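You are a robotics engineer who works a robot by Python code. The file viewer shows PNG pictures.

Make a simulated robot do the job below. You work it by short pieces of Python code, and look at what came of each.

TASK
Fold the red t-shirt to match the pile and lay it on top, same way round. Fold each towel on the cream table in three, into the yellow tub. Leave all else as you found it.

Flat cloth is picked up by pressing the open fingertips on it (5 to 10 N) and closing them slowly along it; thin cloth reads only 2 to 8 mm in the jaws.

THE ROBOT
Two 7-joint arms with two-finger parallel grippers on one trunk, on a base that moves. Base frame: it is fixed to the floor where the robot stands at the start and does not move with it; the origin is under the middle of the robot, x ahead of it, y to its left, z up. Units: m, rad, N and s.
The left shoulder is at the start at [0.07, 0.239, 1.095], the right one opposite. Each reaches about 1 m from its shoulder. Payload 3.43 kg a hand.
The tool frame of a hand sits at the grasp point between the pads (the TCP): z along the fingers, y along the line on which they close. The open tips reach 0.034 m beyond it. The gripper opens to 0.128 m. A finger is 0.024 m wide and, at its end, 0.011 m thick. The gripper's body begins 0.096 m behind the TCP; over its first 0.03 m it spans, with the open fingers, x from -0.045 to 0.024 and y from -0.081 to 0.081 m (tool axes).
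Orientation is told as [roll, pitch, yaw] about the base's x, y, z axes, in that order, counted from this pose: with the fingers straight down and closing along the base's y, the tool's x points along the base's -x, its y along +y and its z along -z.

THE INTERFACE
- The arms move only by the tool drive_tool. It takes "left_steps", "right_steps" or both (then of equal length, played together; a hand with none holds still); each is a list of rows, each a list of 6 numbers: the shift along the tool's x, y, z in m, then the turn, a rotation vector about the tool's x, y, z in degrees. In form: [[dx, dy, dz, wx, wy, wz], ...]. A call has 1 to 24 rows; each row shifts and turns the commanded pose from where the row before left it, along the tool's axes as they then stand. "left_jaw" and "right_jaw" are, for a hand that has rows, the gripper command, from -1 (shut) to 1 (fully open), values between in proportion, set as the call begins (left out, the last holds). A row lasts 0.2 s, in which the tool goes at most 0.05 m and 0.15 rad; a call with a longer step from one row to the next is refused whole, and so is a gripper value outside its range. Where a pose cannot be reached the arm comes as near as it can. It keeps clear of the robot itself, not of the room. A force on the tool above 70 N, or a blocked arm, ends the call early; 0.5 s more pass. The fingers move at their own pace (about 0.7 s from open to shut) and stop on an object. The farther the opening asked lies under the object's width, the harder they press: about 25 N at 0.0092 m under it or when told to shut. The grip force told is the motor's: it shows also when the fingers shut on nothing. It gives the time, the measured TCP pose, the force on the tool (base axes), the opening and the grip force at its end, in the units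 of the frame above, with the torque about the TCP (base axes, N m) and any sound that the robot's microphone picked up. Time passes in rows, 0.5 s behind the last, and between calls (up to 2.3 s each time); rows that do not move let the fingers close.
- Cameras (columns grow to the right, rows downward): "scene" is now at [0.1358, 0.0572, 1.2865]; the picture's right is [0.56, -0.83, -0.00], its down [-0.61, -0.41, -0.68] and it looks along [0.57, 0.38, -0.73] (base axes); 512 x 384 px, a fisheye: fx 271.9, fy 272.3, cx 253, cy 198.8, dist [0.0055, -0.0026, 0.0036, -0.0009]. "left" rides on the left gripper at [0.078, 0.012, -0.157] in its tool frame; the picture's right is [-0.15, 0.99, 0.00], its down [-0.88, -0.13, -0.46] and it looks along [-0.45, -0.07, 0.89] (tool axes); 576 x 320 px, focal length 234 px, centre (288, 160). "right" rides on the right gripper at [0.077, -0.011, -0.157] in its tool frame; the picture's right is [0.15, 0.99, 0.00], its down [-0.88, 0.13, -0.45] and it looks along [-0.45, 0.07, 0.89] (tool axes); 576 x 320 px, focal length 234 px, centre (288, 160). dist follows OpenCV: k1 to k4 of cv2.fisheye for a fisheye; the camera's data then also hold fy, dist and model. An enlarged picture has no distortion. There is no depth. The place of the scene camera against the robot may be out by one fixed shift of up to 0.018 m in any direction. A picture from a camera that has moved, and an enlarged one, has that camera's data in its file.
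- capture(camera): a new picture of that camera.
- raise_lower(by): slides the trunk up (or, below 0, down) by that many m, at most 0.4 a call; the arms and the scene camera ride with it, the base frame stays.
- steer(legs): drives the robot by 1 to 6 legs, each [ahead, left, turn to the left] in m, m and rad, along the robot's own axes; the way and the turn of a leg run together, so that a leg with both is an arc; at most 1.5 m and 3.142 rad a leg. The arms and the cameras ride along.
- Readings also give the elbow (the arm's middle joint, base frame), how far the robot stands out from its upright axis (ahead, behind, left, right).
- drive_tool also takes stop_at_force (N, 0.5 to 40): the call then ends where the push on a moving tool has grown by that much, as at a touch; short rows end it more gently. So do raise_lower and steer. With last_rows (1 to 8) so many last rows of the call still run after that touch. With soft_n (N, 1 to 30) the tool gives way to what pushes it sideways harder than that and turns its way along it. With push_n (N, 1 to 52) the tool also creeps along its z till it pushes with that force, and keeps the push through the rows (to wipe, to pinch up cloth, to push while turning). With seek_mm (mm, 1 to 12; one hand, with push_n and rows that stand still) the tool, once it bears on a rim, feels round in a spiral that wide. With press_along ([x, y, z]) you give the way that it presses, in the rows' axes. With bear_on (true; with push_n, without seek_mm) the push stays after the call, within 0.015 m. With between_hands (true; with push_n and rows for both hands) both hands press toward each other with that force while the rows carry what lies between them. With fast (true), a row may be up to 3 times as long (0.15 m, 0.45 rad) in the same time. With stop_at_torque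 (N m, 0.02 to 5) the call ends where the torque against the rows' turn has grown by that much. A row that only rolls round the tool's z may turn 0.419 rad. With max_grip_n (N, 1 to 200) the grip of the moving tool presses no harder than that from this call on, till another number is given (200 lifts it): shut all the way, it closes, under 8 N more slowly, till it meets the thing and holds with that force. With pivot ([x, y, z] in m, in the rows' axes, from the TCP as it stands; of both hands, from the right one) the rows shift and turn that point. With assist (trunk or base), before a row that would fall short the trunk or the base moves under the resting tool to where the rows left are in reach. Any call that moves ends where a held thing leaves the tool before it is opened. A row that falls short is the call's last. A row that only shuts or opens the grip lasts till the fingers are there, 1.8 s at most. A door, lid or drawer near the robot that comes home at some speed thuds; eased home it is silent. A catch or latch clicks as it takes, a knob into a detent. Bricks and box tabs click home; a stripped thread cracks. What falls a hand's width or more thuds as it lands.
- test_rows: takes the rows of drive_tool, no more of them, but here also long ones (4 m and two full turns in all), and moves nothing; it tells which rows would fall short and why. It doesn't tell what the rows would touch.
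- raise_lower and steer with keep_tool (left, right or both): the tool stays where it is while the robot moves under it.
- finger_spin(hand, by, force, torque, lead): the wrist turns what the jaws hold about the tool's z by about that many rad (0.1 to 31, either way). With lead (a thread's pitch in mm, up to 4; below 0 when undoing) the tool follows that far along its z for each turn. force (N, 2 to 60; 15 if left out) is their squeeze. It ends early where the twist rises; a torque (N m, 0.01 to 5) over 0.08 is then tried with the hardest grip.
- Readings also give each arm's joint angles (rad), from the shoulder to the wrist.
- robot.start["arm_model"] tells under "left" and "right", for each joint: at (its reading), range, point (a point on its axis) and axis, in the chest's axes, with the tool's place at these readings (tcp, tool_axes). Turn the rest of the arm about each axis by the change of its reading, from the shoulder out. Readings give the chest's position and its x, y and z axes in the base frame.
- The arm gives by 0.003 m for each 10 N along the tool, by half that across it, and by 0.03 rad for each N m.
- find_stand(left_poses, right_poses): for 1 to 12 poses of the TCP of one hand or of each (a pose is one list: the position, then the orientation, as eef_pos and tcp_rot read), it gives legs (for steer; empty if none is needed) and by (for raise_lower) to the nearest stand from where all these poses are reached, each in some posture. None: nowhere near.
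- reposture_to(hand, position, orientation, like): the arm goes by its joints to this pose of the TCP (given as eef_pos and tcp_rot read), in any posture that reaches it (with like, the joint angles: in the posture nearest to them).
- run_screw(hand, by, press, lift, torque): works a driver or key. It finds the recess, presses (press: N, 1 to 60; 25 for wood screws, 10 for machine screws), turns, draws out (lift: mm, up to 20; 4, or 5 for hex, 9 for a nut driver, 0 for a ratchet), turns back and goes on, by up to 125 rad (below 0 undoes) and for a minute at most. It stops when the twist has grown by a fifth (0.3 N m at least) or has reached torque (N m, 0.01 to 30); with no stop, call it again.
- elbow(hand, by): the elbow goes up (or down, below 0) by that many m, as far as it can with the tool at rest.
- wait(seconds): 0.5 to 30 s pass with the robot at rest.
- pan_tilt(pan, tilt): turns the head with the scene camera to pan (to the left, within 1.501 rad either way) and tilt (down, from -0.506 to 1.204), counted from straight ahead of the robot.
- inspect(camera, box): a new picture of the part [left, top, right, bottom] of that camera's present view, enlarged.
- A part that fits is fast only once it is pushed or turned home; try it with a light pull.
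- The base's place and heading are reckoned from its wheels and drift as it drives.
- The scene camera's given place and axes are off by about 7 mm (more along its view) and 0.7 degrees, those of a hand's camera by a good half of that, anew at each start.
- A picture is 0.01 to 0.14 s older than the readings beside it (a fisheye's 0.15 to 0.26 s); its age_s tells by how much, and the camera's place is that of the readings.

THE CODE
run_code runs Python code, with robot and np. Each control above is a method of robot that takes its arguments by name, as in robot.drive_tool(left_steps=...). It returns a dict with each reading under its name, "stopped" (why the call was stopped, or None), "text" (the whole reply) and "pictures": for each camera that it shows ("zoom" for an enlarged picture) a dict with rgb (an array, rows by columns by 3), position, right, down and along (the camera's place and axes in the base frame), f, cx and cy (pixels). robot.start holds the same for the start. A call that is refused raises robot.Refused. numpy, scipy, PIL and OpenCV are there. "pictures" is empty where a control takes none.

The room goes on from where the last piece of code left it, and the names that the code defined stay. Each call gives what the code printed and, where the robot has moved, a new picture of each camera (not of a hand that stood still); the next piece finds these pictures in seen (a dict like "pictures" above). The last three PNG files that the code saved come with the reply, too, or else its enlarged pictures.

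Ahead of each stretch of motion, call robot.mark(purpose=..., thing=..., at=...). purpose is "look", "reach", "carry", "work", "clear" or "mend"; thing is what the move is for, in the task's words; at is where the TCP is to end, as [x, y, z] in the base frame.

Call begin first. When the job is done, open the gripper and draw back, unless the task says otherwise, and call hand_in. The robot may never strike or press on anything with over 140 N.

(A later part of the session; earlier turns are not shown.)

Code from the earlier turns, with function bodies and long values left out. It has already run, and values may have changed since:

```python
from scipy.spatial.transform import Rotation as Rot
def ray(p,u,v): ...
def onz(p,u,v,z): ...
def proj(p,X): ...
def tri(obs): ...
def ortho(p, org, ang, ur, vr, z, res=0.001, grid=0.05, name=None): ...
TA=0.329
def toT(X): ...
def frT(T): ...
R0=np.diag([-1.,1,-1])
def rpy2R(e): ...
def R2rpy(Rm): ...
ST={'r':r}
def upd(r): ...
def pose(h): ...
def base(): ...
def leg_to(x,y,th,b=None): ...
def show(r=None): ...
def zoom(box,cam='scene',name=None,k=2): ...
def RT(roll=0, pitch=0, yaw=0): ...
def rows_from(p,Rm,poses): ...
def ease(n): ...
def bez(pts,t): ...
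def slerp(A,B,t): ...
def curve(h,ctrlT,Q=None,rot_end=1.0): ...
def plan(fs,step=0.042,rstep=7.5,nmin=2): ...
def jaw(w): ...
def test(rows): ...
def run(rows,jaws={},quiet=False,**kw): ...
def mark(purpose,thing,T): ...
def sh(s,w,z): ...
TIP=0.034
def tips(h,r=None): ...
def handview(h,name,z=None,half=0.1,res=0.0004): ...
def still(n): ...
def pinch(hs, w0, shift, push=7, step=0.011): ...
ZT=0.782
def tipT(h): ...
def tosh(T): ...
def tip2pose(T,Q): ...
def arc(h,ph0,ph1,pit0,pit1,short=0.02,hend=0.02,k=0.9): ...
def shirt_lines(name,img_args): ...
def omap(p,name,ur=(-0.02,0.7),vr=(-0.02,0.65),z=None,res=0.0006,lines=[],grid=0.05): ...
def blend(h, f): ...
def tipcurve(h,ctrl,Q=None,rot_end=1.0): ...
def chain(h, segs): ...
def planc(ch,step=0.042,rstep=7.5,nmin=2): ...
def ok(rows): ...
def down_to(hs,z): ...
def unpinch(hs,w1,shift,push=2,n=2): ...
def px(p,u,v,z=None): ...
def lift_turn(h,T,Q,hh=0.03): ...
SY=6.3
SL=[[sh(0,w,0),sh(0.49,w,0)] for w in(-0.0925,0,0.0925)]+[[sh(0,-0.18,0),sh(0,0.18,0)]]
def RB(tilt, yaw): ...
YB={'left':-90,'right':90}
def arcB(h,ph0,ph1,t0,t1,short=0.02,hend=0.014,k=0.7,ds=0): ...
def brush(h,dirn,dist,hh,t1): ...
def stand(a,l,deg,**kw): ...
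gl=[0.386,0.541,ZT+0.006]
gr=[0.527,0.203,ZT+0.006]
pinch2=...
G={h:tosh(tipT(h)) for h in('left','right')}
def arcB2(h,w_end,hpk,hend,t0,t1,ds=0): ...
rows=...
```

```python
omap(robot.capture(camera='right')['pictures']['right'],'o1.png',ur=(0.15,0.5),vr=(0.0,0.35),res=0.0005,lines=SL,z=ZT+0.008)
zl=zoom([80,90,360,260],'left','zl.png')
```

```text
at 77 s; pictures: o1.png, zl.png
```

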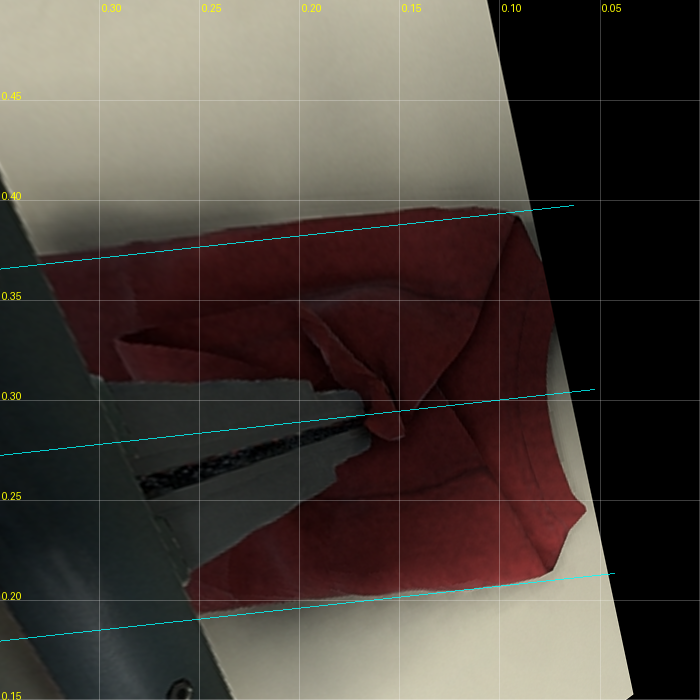

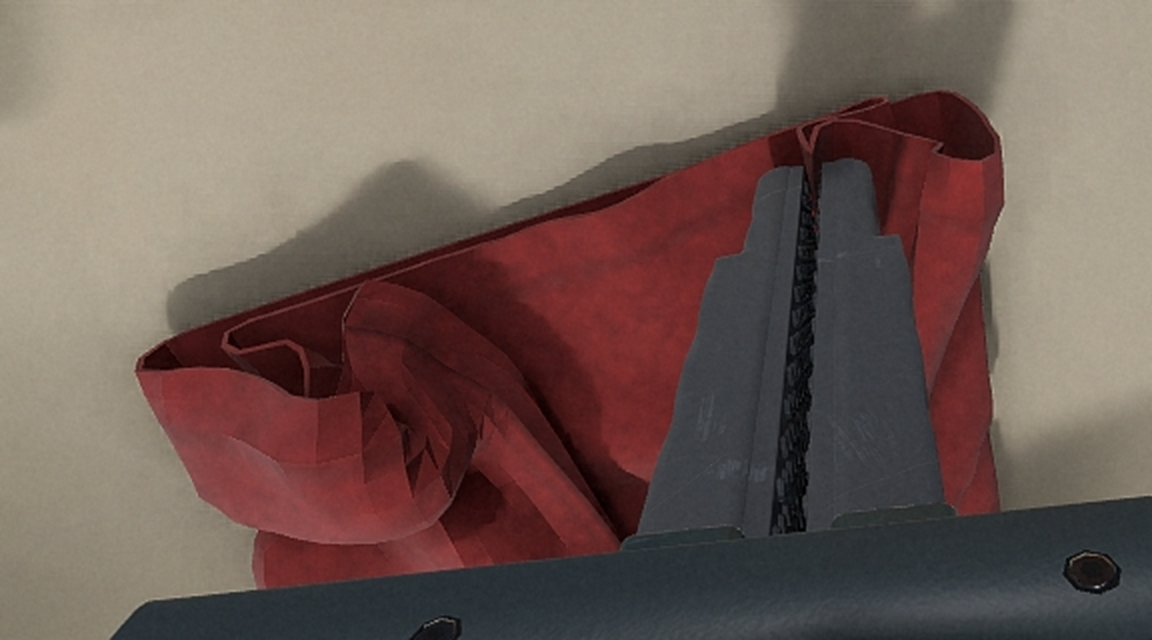

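```python
C={h:tosh(tipT(h)) for h in G}; print(C,[tipT(h)[2]-ZT for h in G])
def brush(h,dirn,dist,hh,t1,up=0.07,more=0.03):
    s,w=C[h]
    return chain(h,[([sh(s,w+dirn*0.016,ZT+hh+0.002)],RB(t1[0],YB[h])),([sh(s,w+dirn*dist,ZT+hh)],RB(t1[1],YB[h])),([sh(s,w+dirn*(dist+more*0.6),ZT+hh+0.005),sh(s,w+dirn*(dist+more),ZT+up)],RB(t1[1],YB[h]))])
rows=planc({'left':brush('left',-1,0.052,0.009,(-8,2),0.08,0.008),'right':brush('right',-1,0.072,0.019,(-8,2),0.09,0.02)},step=[0.008,0.014,0.035])
print(len(rows['left']))
if ok(rows):
    mark("clear","the red t-shirt",sh(C['left'][0],C['left'][1]-0.06,ZT+0.11))
    r=run(rows,{'left':0.024,'right':0.028})
    Zc=zoom([210,140,430,300],name='zc.png',k=3)
    omap(Zc,'o0.png',ur=(0.1,0.55),lines=SL)
    zl=zoom([130,70,410,240],'left','zl.png')
```

```text
{'left': array([0.0123, 0.0532]), 'right': array([ 0.3717, -0.0066])} [np.float64(0.014969226725499829), np.float64(0.02506948297211309)]
10
t 79.4 stopped None base [-0.3066  0.3579] 0.242 chest z 1.2007 out [0.65, 0.3, 0.41, 0.68]
  left T [0.2469 0.5277 0.8947] rpy [ -2.   -0.3 -83.9] F [-0.2, -0.2, 0.0] w 0.0236 g 0.0 elb [0.0831 0.7997 1.251 ] q [1.721, 0.298, -1.967, 1.709, 1.703, -1.21, -0.354]
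  right T [0.1948 0.1595 0.9048] rpy [ 2.   0.2 96.4] F [-0.1, -0.2, -0.3] w 0.0279 g 0.0 elb [ 0.1236 -0.1619  1.209 ] q [1.646, 1.098, -1.854, 2.29, 1.484, -1.398, -0.244]
  >> left joints allow a turn about the tool's z of: [2.618, -3.665]
  >> right joints allow a turn about the tool's z of: [3.142, -2.618]
at 79 s; pictures: scene, right, left, zc.png, o0.png, zl.png
```

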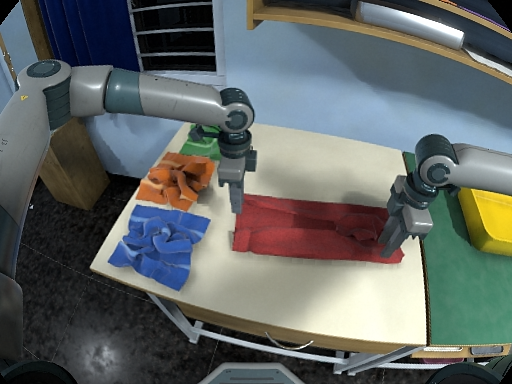

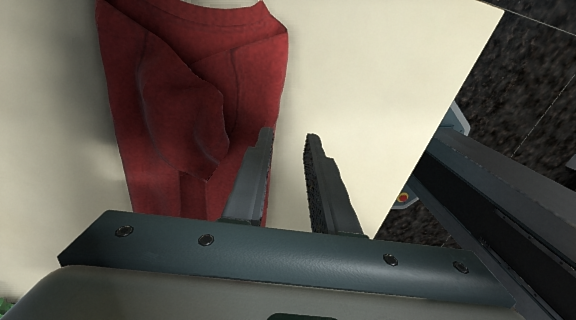

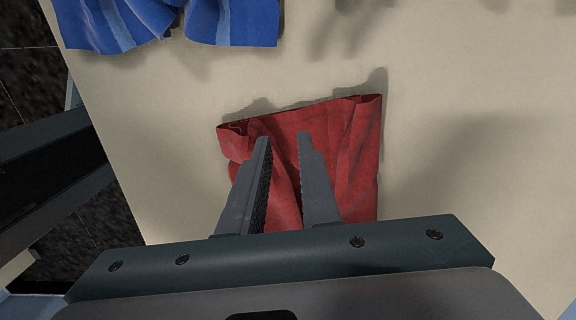

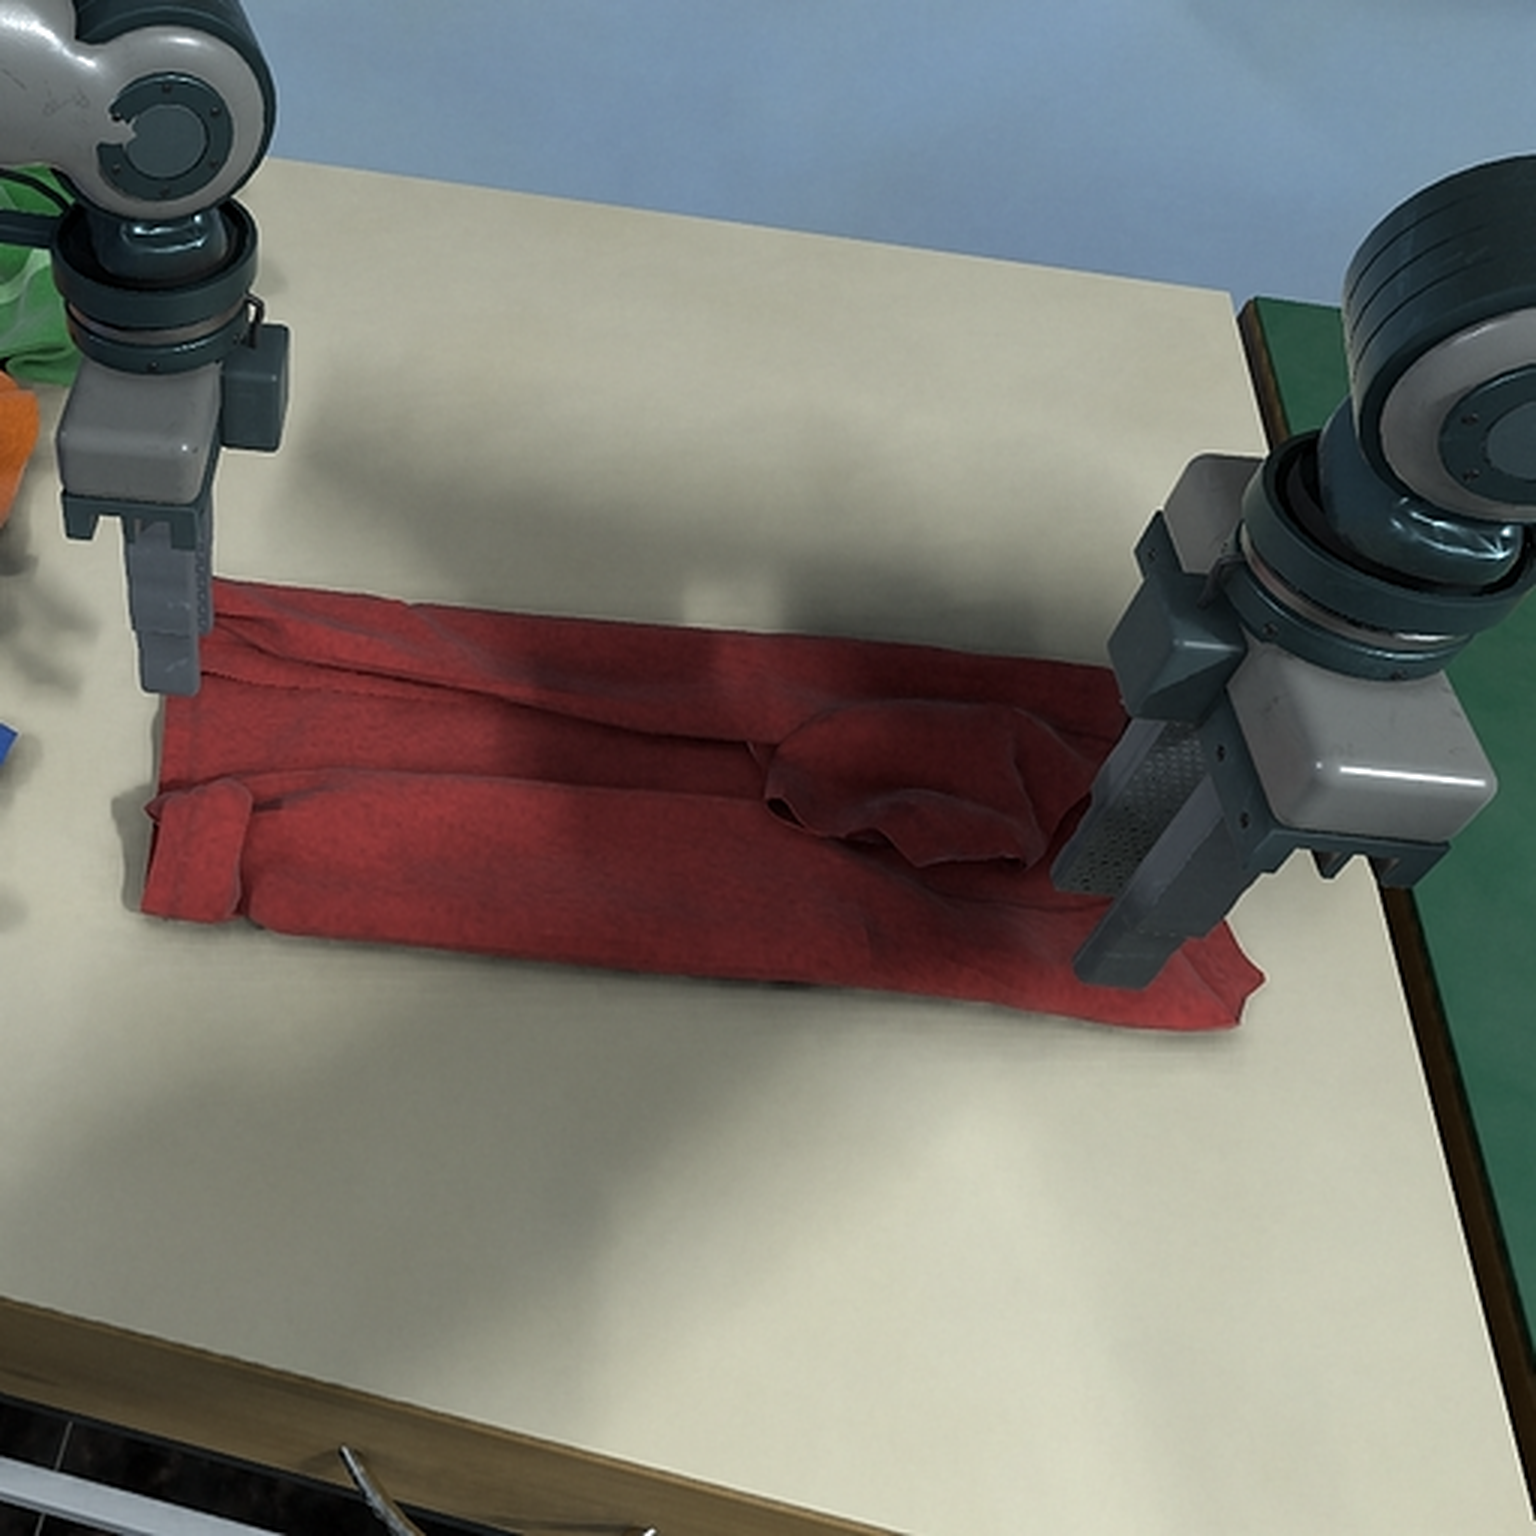

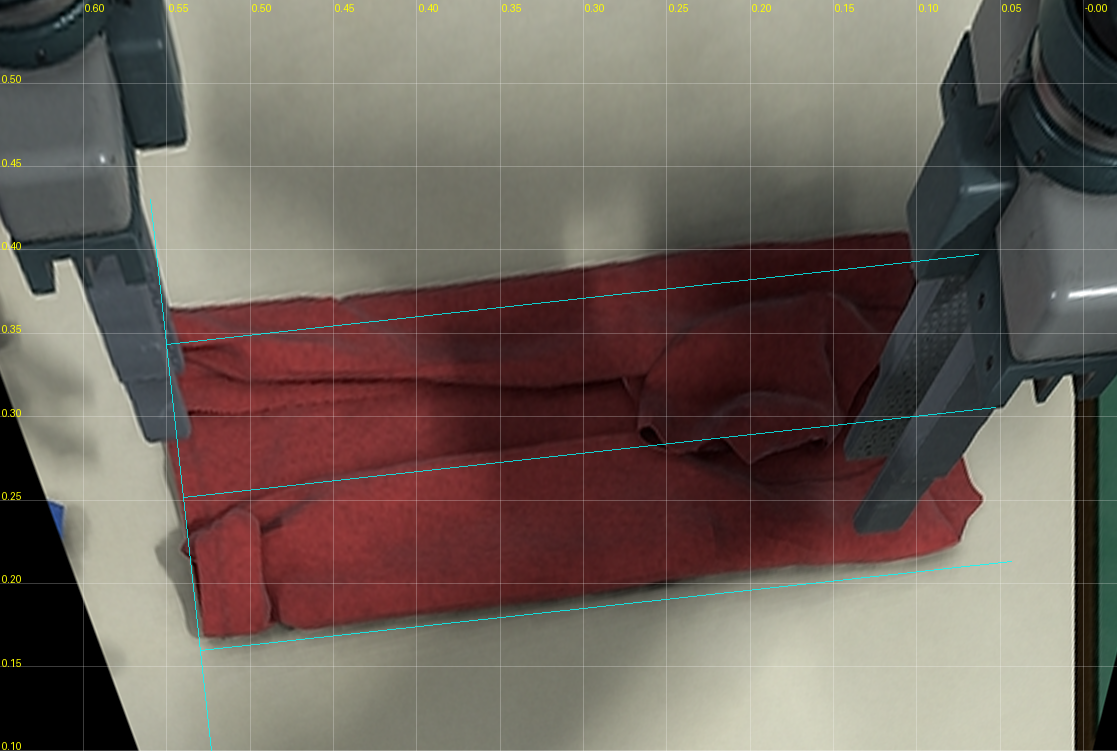

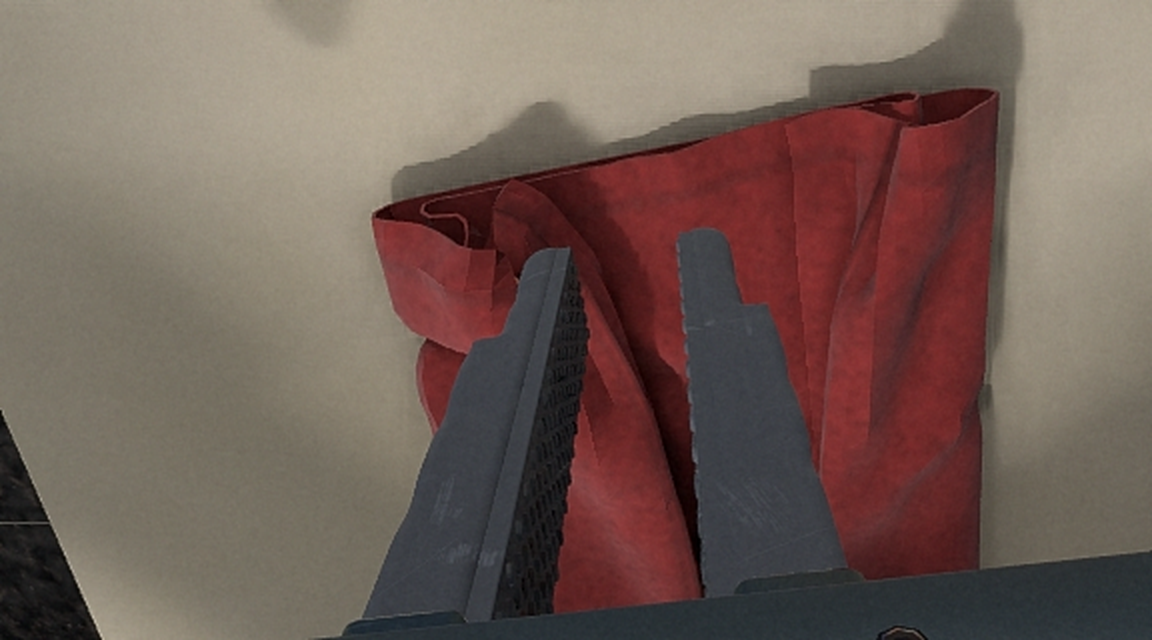

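```python
zr=zoom([70,0,350,220],'right','zr.png')
zs=zoom([305,195,405,275],name='zs.png')
omap(robot.capture(camera='right')['pictures']['right'],'o1.png',ur=(0.15,0.5),vr=(0.0,0.4),res=0.0005,lines=SL,z=ZT+0.008)
```

```text
at 79 s; pictures: zr.png, zs.png, o1.png
```

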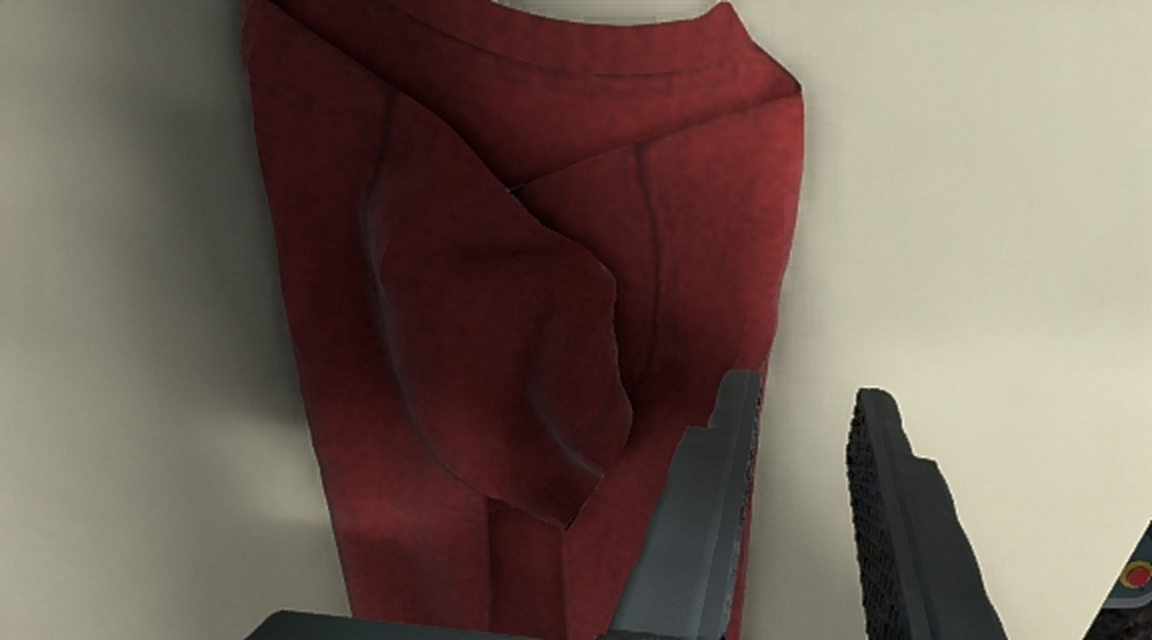

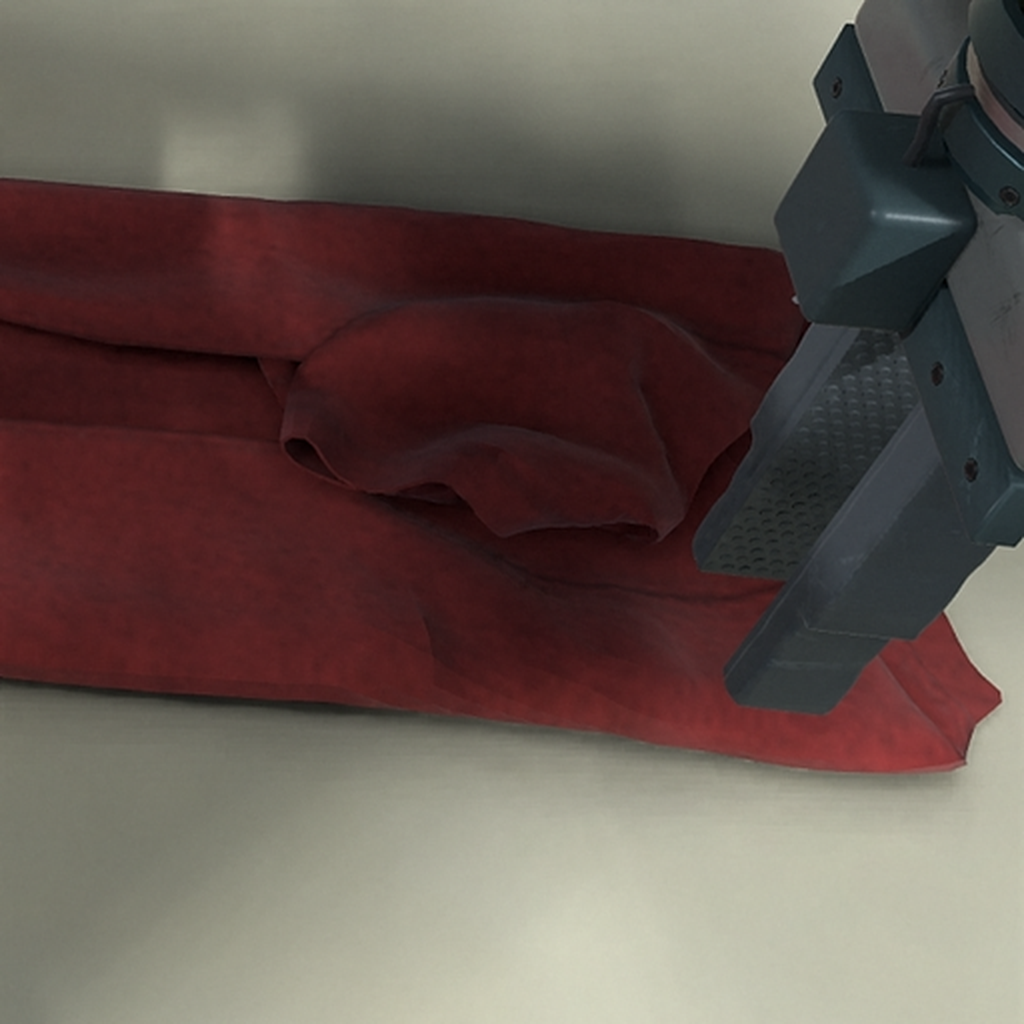

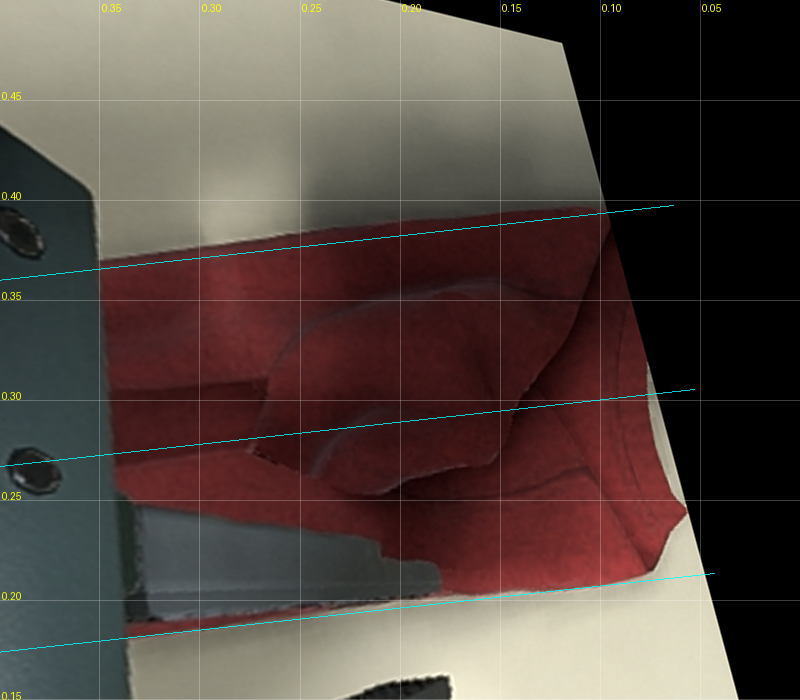

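```python
X,e=tri([(zs,285/2,440/2),(zr,568/2,527/2)]); print('sleeve corner',toT(X),e)
X,e=tri([(zs,965/2,765/2),(zr,802/2,90/2)]); print('near shoulder',toT(X),e)
gl=sh(0.024,-0.056,ZT+0.014); gr=sh(0.424,0.080,ZT+0.06)
rows=plan({'left':tipcurve('left',[sh(0.024,-0.056,ZT+0.07),gl],RB(0,-90)),'right':tipcurve('right',[sh(0.42,0.06,ZT+0.10),gr],RB(4,180))},step=0.035,rstep=8.4)
print(len(rows['left']))
if ok(rows):
    mark("work","the red t-shirt",gl+[0,0,TIP-0.008])
    r=run(rows,{'left':0.022,'right':0.042},quiet=True)
    r=run({'left':still(6)},push_n=3)
    r=run({'left':[[0.005,0.001,0,0,0,0]]*3+still(1)},push_n=3)
```

```text
sleeve corner [0.2739 0.2679 0.8047] [0.0044, 0.0043]
near shoulder [0.2152 0.0779 0.7993] [0.0028, 0.0028]
14
t 84.6 stopped None base [-0.3066  0.3579] 0.242 chest z 1.2009 out [0.72, 0.3, 0.4, 0.65]
  left T [0.1984 0.5094 0.8283] rpy [  0.   -0.1 -83.3] F [0.1, 0.1, 0.6] w 0.0217 g 0.2 elb [0.0885 0.7968 1.213 ] q [1.632, 0.286, -2.032, 1.852, 1.497, -1.126, -0.126]
  right T [0.38   0.1275 0.877 ] rpy [   0.1   -4.  -173.8] F [-0.3, -0.5, 0.2] w 0.0418 g 0.1 elb [ 0.1667 -0.1101  1.195 ] q [1.576, 0.941, -1.81, 1.618, 1.609, -1.382, -2.34]
  >> left joints allow a turn about the tool's z of: [2.793, -3.142]
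t 85.9 stopped None base [-0.3066  0.3579] 0.242 chest z 1.2009 out [0.72, 0.3, 0.42, 0.65]
  left T [0.1999 0.5248 0.824 ] rpy [  0.   -0.1 -83.4] F [0.1, -0.3, -0.1] w 0.0217 g 0.0 elb [0.0819 0.8086 1.21  ] q [1.627, 0.316, -2.037, 1.854, 1.489, -1.121, -0.154]
  right T [0.3799 0.1275 0.877 ] rpy [   0.1   -4.  -173.8] F [-0.4, -0.4, 0.2] w 0.0418 g 0.0 elb [ 0.1667 -0.1101  1.195 ] q [1.576, 0.941, -1.81, 1.618, 1.609, -1.382, -2.34]
  >> left joints allow a turn about the tool's z of: [2.793, -3.142]
at 86 s; pictures: scene, right, left
```

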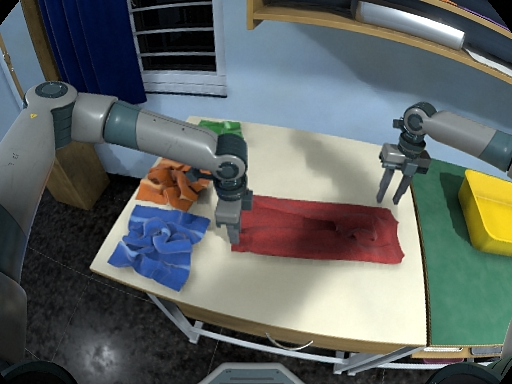

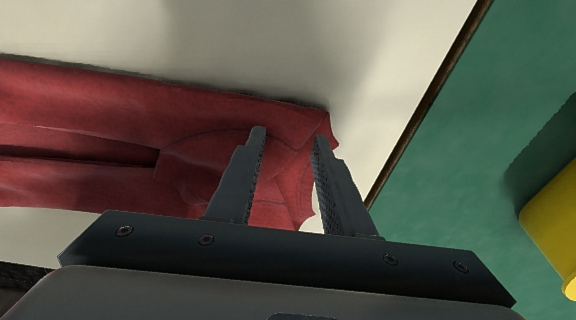

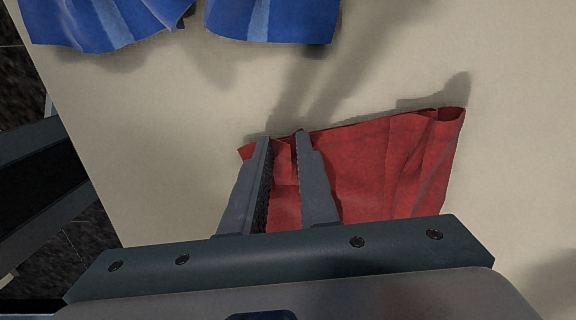

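```python
gl=sh(0.429,-0.071,ZT+0.035); gr=sh(0.424,0.080,ZT+0.04)
T0=tipT('left')
rows=plan({'left':tipcurve('left',[T0+[0,0,0.13],sh(0.40,-0.09,ZT+0.13),gl],RB(-5,0)),'right':tipcurve('right',[gr],RB(4,180))},step=0.042,rstep=8.4)
print(len(rows['left']))
if ok(rows):
    mark("reach","the red t-shirt",gl+[0,0,TIP])
    r=run({h:v[:2] for h,v in rows.items()},quiet=True) if False else None
    r=run(rows,{'left':0.042})
    handview('left','hl.png',z=ZT+0.012); handview('right','hr.png',z=ZT+0.012)
    Zc=zoom([210,140,430,300],name='zc.png',k=2)
```

```text
19
TEST: left hand would fall short: row 14, 15, 16, 17, 18, 19 (row 14: joint 2 at its end (1 is at the shoulder); short by 0.007 m and 0.017 rad; no clear posture reaches the last pose from here; it does with the base 0.0 m ahead and -0.1 to the left; it does with the tool turned by [-0.471, -0.227, -0.052] rad about the base axes; with assist the robot looks for a place from which the rows are in reach)
at 86 s; pictures: scene
```

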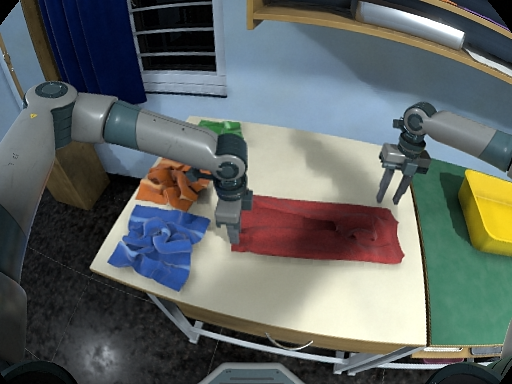

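```python
from scipy.optimize import least_squares
AM=robot.start['arm_model']
def fk(h,q):
    m=AM[h]; Rm=np.eye(3); t=np.zeros(3); pts=[]
    for i in range(7):
        p=np.array(m['point'][i]); a=np.array(m['axis'][i]); a=a/np.linalg.norm(a)
        pts.append(Rm@p+t)
        Ri=Rot.from_rotvec(a*(q[i]-m['at'][i])).as_matrix()
        t=t+Rm@(p-Ri@p); Rm=Rm@Ri
    U,_,Vt=np.linalg.svd(np.array(m['tool_axes']).T)
    return Rm@np.array(m['tcp'])+t, Rm@(U@Vt), pts
def chestT(a,l,deg,z):
    g=frT([a,l]); Rc=Rot.from_euler('z',TA+np.radians(deg)).as_matrix()@Rot.from_rotvec([-0.0019,0.0035,0]).as_matrix()
    return np.array([g[0],g[1],z])+Rc@np.array([0.0045,0.0015,0]),Rc
def ik(h,P,Q,ch,q0=None,wq=0.01):
    c,Rc=ch; p=Rc.T@(P-c); Qc=Rc.T@Q; rg=np.array(AM[h]['range'])
    q0=np.array(ST['r'][h+'_joint angles'] if q0 is None else q0); q0=np.clip(q0,rg[:,0]+1e-3,rg[:,1]-1e-3)
    def res(q):
        x,X,_=fk(h,q)
        lim=np.maximum(0,0.2-(q-rg[:,0]))+np.maximum(0,0.2-(rg[:,1]-q))
        return np.r_[(x-p)*10,Rot.from_matrix(X.T@Qc).as_rotvec()*2,(q-q0)*wq,lim*0.05]
    s=least_squares(res,q0,bounds=(rg[:,0],rg[:,1]),xtol=1e-5,ftol=1e-6); q=s.x
    x,X,pts=fk(h,q); marg=np.minimum(q-rg[:,0],rg[:,1]-q)
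    return dict(q=q,err=np.linalg.norm(x-p),marg=marg.min(),j=int(marg.argmin())+1,pts=[toT(c+Rc@k) for k in pts])
r=ST['r']
for h in('left','right'):
    ch0=chestT(*toT(base()[:2]),np.degrees(base()[2]-TA),r['chest position'][2]); x,X,_=fk(h,r[h+'_joint angles']); print(ch0[0]+ch0[1]@x-pose(h)[0])
def segd(a,b,c,d):
    s=np.linspace(0,1,15)[:,None]; A=a+(b-a)*s; B=c+(d-c)*s
    return np.min(np.linalg.norm(A[:,None]-B[None],axis=2))
def evalstand(st,pairs,verbose=True):
    ch=chestT(*st); q={h:None for h in('left','right')}; out=[]
    for pr in pairs:
        s={h:ik(h,*pr[h],ch,q[h]) for h in pr}
        for h in s: q[h]=s[h]['q']
        d=9
        if len(s)==2:
            ln={h:[s[h]['pts'][1],s[h]['pts'][3],s[h]['pts'][5],toT(pr[h][0]-pr[h][1][:,2]*0.1)] for h in s}
            d=min(segd(ln['left'][i],ln['left'][i+1],ln['right'][j],ln['right'][j+1]) for i in range(3) for j in range(3))
        out.append(' '.join(f"{h[0]}:e{s[h]['err']:.3f} m{s[h]['marg']:.2f}(j{s[h]['j']})" for h in s)+f' d{d:.2f}')
    print(st,' | '.join(out)); return s
pairs=[{'left':tip2pose(sh(0.429,-0.071,ZT),RB(-5,0)),'right':tip2pose(sh(0.424,0.08,ZT),RB(4,180))},
       {'left':tip2pose(sh(0.245,-0.071,ZT+0.15),RB(-5,0)),'right':tip2pose(sh(0.245,0.08,ZT+0.15),RB(4,180))},
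       {'left':tip2pose(sh(0.0,-0.071,ZT+0.03),RB(-5,0)),'right':tip2pose(sh(0.0,0.08,ZT+0.03),RB(4,180))}]
for st in [(-0.307,0.358,14,1.2),(-0.307,0.25,14,1.2),(-0.307,0.22,14,1.2),(-0.307,0.28,5,1.2),(-0.307,0.25,5,1.2),(-0.307,0.2,25,1.2),(-0.307,0.15,25,1.2)]:
    evalstand(st,pairs)
```

```text
[-0.0027 -0.0006  0.0027]
[-0.003   0.0004  0.0039]
(-0.307, 0.358, 14, 1.2) l:e0.032 m0.00(j2) r:e0.000 m0.63(j7) d0.17 | l:e0.000 m0.25(j6) r:e0.000 m0.52(j6) d0.16 | l:e0.000 m0.41(j6) r:e0.000 m0.48(j2) d0.17
(-0.307, 0.25, 14, 1.2) l:e0.000 m0.06(j2) r:e0.000 m0.71(j6) d0.15 | l:e0.000 m0.45(j6) r:e0.000 m0.51(j6) d0.17 | l:e0.000 m0.50(j4) r:e0.000 m0.15(j2) d0.15
(-0.307, 0.22, 14, 1.2) l:e0.000 m0.13(j2) r:e0.000 m0.71(j6) d0.15 | l:e0.000 m0.52(j6) r:e0.000 m0.51(j6) d0.17 | l:e0.000 m0.51(j4) r:e0.002 m0.00(j2) d0.14
(-0.307, 0.28, 5, 1.2) l:e0.000 m0.16(j2) r:e0.000 m0.68(j7) d0.13 | l:e0.000 m0.57(j6) r:e0.000 m0.50(j6) d0.16 | l:e0.000 m0.37(j4) r:e0.004 m0.00(j2) d0.14
(-0.307, 0.25, 5, 1.2) l:e0.000 m0.21(j2) r:e0.000 m0.68(j6) d0.14 | l:e0.000 m0.56(j4) r:e0.000 m0.49(j6) d0.16 | l:e0.000 m0.38(j4) r:e0.015 m0.00(j2) d0.15
(-0.307, 0.2, 25, 1.2) l:e0.003 m0.00(j2) r:e0.000 m0.73(j3) d0.17 | l:e0.000 m0.21(j6) r:e0.000 m0.52(j6) d0.17 | l:e0.000 m0.43(j6) r:e0.000 m0.33(j2) d0.17
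(-0.307, 0.15, 25, 1.2) l:e0.000 m0.08(j2) r:e0.000 m0.73(j6) d0.17 | l:e0.000 m0.47(j6) r:e0.000 m0.52(j6) d0.17 | l:e0.000 m0.67(j6) r:e0.003 m0.05(j2) d0.14
at 86 s; pictures: none, as the robot has not moved
```

```python
T0=tipT('left'); gm=sh(0.429,-0.071,ZT+0.075)+[0,0.113,0]
rows=plan({'left':tipcurve('left',[T0+[0,0,0.12],gm+[0,0.05,0.02],gm],RB(-5,0))},step=0.042,rstep=8.4)
print(len(rows['left']))
if ok(rows):
    mark("reach","the red t-shirt",sh(0.429,-0.071,ZT+TIP+0.035))
    r=run(rows,quiet=True)
    r=stand(-0.307,0.245,14,keep_tool='right')
    gl=sh(0.429,-0.071,ZT+0.04); gr=sh(0.424,0.080,ZT+0.04)
    rows=plan({'left':tipcurve('left',[gl],RB(-5,0)),'right':tipcurve('right',[gr],RB(4,180))},step=0.03)
    if ok(rows):
        r=run(rows,{'left':0.042})
        handview('left','hl.png',z=ZT+0.012); handview('right','hr.png',z=ZT+0.012)
        Zc=zoom([170,140,390,300],name='zc.png',k=2)
```

```text
14
t 92.2 stopped None base [-0.3071  0.2406] 0.248 chest z 1.2001 out [0.75, 0.3, 0.31, 0.59]
  left T [0.2257 0.1064 0.8897] rpy [ 0.3 -5.   6.5] F [0.3, 0.1, -0.1] w 0.0217 g 0.0 elb [0.1246 0.4168 1.233 ] q [1.681, -0.349, -1.899, 1.379, 1.653, -1.237, 1.581]
  right T [0.3812 0.1277 0.8766] rpy [   0.1   -4.1 -173.5] F [0.1, -0.4, 0.1] w 0.0418 g 0.0 elb [ 0.2126 -0.1458  1.192 ] q [1.566, 0.735, -1.792, 1.581, 1.618, -1.386, -2.169]
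t 93.3 stopped None base [-0.3071  0.2407] 0.248 chest z 1.2001 out [0.75, 0.3, 0.31, 0.58]
  left T [0.2245 0.1053 0.8557] rpy [-0.1 -5.   6.5] F [0.3, 0.5, 0.8] w 0.0418 g 0.1 elb [0.1246 0.4136 1.209 ] q [1.623, -0.358, -1.936, 1.36, 1.607, -1.204, 1.587]
  right T [0.3791 0.1278 0.8564] rpy [   0.1   -4.  -173.5] F [0.3, -0.2, 0.4] w 0.0418 g 0.0 elb [ 0.2132 -0.1439  1.18  ] q [1.532, 0.731, -1.798, 1.574, 1.595, -1.36, -2.168]
  >> left joints allow a turn about the tool's z of: [4.538, -1.396]
  >> right joints allow a turn about the tool's z of: [5.236, -0.698]
at 93 s; pictures: scene, right, left, hl.png, hr.png, zc.png
```

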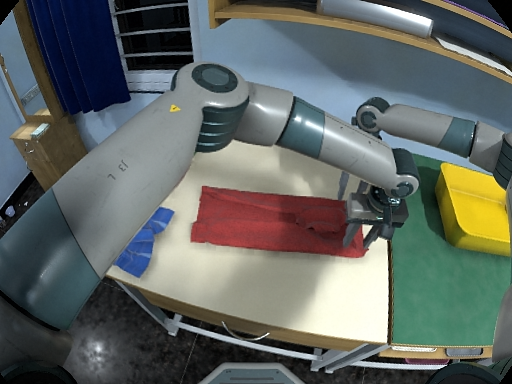

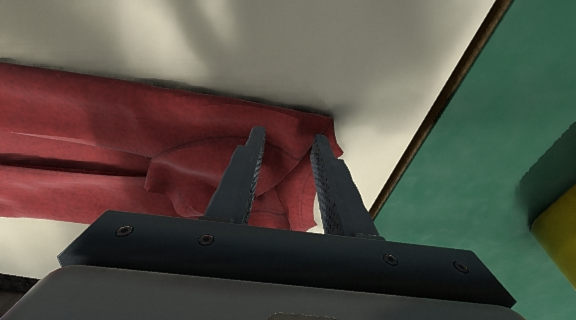

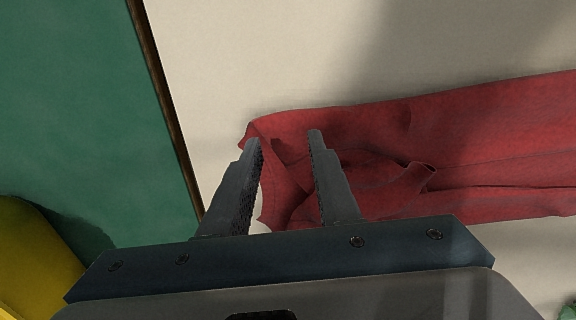

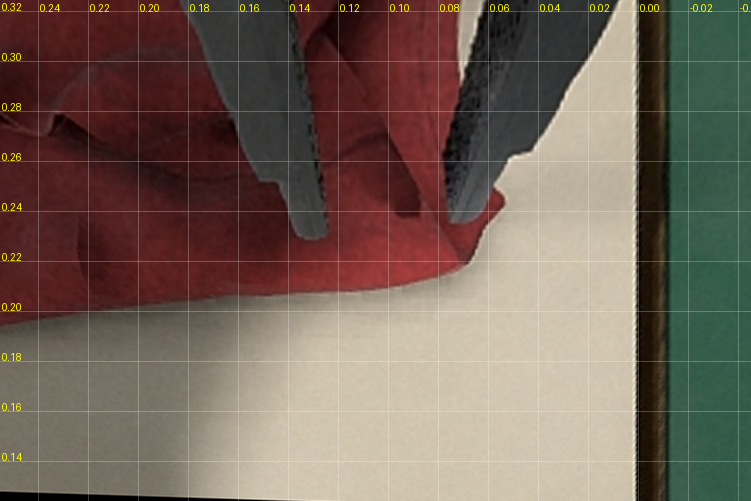

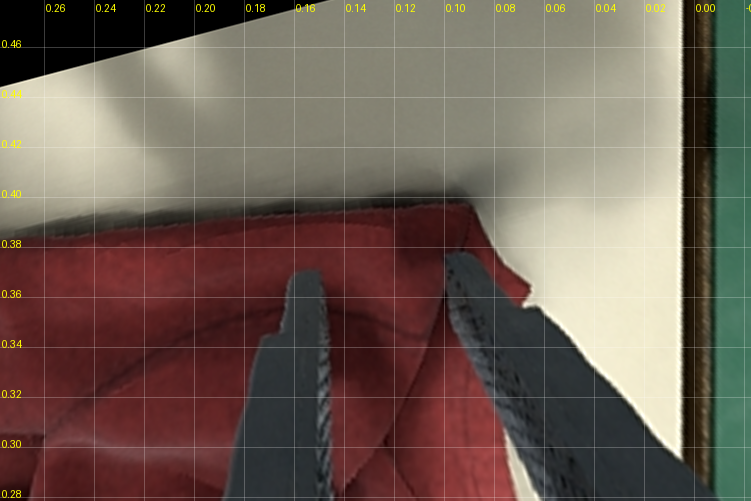

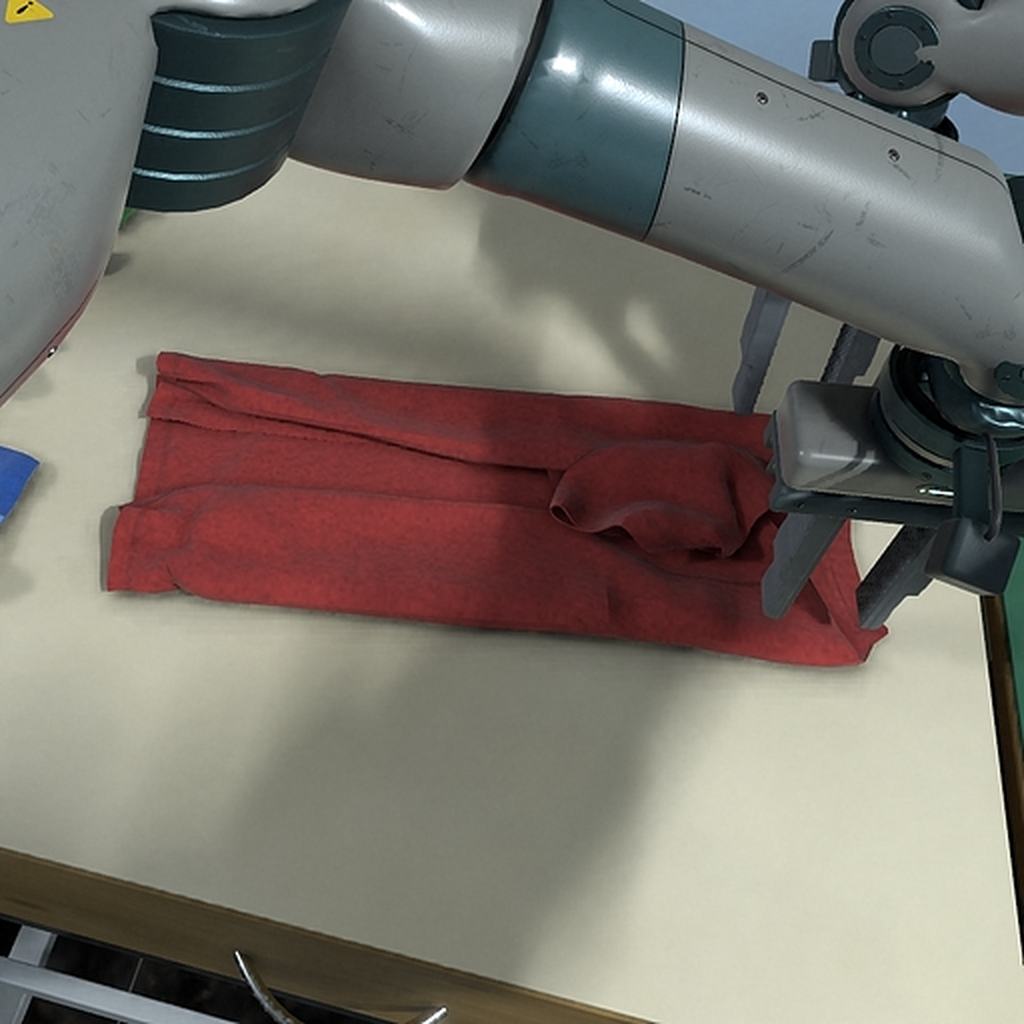

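```python
gl=[0.229,0.111,ZT+0.008]; gr=[0.376,0.128,ZT+0.008]
rows=plan({'left':tipcurve('left',[gl[:2]+[ZT+0.025],gl]),'right':tipcurve('right',[gr[:2]+[ZT+0.025],gr])},step=0.015)
if ok(rows):
    mark("reach","the red t-shirt",np.array(gl)+[0,0,TIP-0.005])
    r=run(rows,{'left':0.047,'right':0.047},quiet=True)
    r=run({'left':still(7),'right':still(7)},push_n=8)
    mark("work","the red t-shirt",np.array(gl)+[0,0.018,TIP-0.005])
    r=pinch2({'left':0.047,'right':0.047},{'left':1,'right':-1},push=8)
    zl=zoom([200,60,380,240],'left','zl.png'); zr=zoom([200,60,380,240],'right','zr.png')
```

```text
t 96.3 stopped None base [-0.3071  0.2407] 0.248 chest z 1.1991 out [0.75, 0.3, 0.31, 0.58]
  left T [0.2267 0.111  0.8194] rpy [ 0.1 -4.9  6.5] F [0.2, 0.6, 6.7] w 0.0468 g 0.1 elb [0.125  0.4177 1.171 ] q [1.529, -0.349, -1.939, 1.325, 1.527, -1.216, 1.571]
  right T [0.3789 0.1286 0.8187] rpy [   0.1   -3.8 -173.4] F [-0.1, 0.2, 7.8] w 0.0468 g 0.1 elb [ 0.2142 -0.1379  1.162 ] q [1.485, 0.712, -1.826, 1.541, 1.566, -1.297, -2.178]
  >> left joints allow a turn about the tool's z of: [4.538, -1.396]
  >> right joints allow a turn about the tool's z of: [5.061, -0.698]
[('left', 0.0341, 7.9, 0.8192), ('right', 0.0341, 7.3, 0.8183)]
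[('left', 0.0239, 7.2, 0.8193), ('right', 0.0239, 8.7, 0.8182)]
[('left', 0.0127, 6.8, 0.8193), ('right', 0.0115, 9.4, 0.8182)]
[('left', 0.0037, 9.4, 0.8191), ('right', 0.004, 7.4, 0.8183)]
t 100.4 stopped None base [-0.3071  0.2406] 0.248 chest z 1.1991 out [0.75, 0.3, 0.31, 0.57]
  left T [0.225  0.1281 0.8191] rpy [-0.2 -5.   6.4] F [1.0, -2.2, 9.4] w 0.0037 g 24.9 elb [0.1273 0.437  1.173 ] q [1.536, -0.302, -1.939, 1.386, 1.506, -1.208, 1.587]
  right T [0.3766 0.1457 0.8183] rpy [   0.4   -3.8 -173.8] F [1.6, -4.8, 7.4] w 0.004 g 25.1 elb [ 0.22  -0.124  1.16 ] q [1.48, 0.677, -1.819, 1.534, 1.559, -1.307, -2.143]
  >> left joints allow a turn about the tool's z of: [4.538, -1.396]
  >> right joints allow a turn about the tool's z of: [5.061, -0.698]
at 101 s; pictures: scene, right, left, zl.png, zr.png
```

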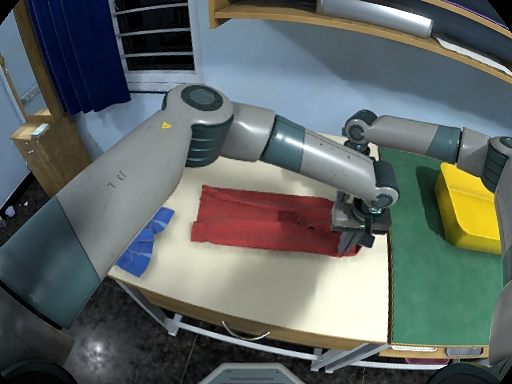

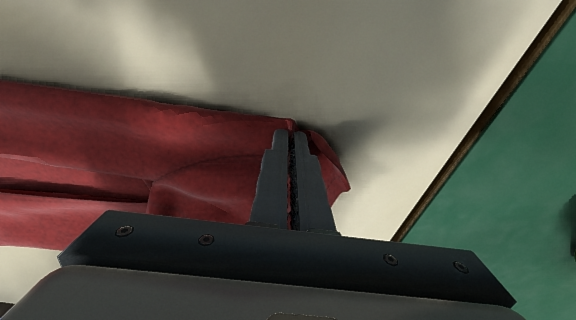

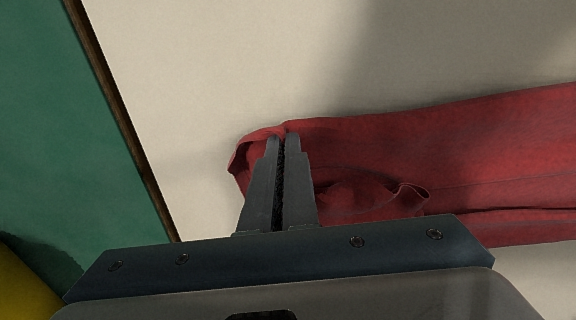

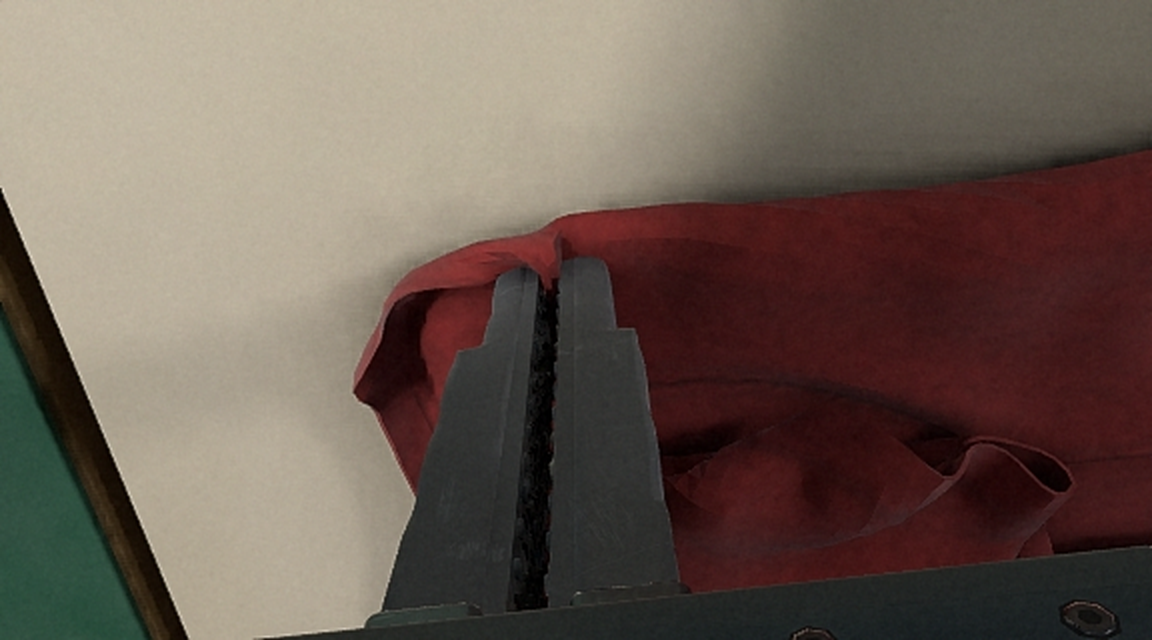

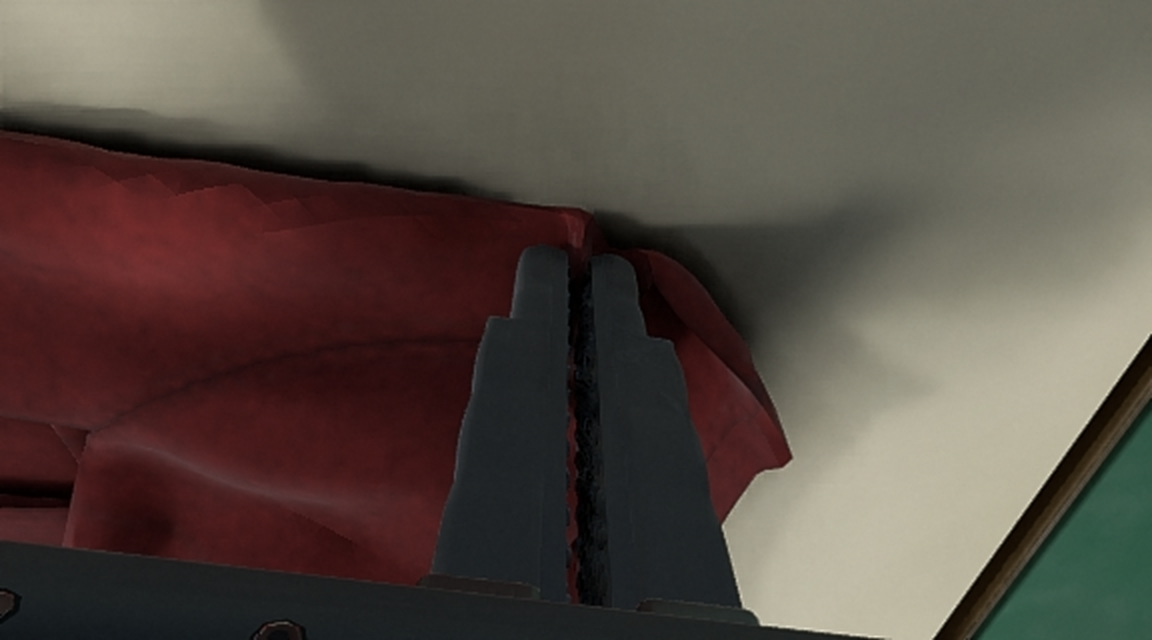

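```python
G={h:tosh(tipT(h)) for h in('left','right')}; print(G)
def RC(roll,tilt,yaw):
    return Rot.from_euler('z',TA+np.radians(SY)).as_matrix()@Rot.from_euler('x',np.radians(roll)).as_matrix()@Rot.from_euler('y',np.radians(tilt)).as_matrix()@Rot.from_euler('z',np.radians(yaw)).as_matrix()@R0
HC={'left':(-5,0),'right':(4,180)}
def arcC(h,s_end,hpk,hend,r1,dw):
    s,w=G[h]
    def f(t):
        ph=np.pi*t
        return tip2pose(sh(s+(s_end-s)*(1-np.cos(ph))/2,w+dw*t,ZT+0.003+hpk*np.sin(ph)+hend*t),RC(r1*t,*HC[h]))
    return f
rows=plan({'left':arcC('left',0.107,0.125,0.028,-15,-0.003),'right':arcC('right',0.103,0.125,0.028,-15,-0.001)},step=0.034)
print(len(rows['left']))
if ok(rows):
    mark("work","the red t-shirt",sh(0.1,-0.075,0.845))
    r=run(rows)
    Zc=zoom([150,140,370,300],name='zc.png',k=3)
    omap(Zc,'o0.png',ur=(0.1,0.5),vr=(0.15,0.65),res=0.0005,lines=SL+[[sh(0.24,-0.12,0),sh(0.24,0.12,0)]])
```

```text
{'left': array([ 0.4066, -0.0686]), 'right': array([0.4058, 0.0788])}
19
t 108.7 stopped None base [-0.3071  0.2407] 0.248 chest z 1.1995 out [0.8, 0.3, 0.52, 0.31]
  left T [0.189  0.4362 0.8428] rpy [-14.8  -4.9   7.6] F [1.9, 0.5, 1.1] w 0.0034 g 25.2 elb [0.0194 0.7803 1.181 ] q [1.548, 0.564, -1.909, 2.009, 1.361, -0.993, 1.363]
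  right T [0.3406 0.4585 0.8442] rpy [  14.8   -4.  -174.6] F [-0.4, -0.1, 1.3] w 0.0037 g 24.8 elb [0.1991 0.2233 1.154 ] q [1.484, -0.155, -1.843, 0.806, 1.634, -1.581, -2.032]
  >> left joints allow a turn about the tool's z of: [4.363, -1.745]
  >> right joints allow a turn about the tool's z of: [5.061, -0.873]
at 109 s; pictures: scene, right, left, zc.png, o0.png
```

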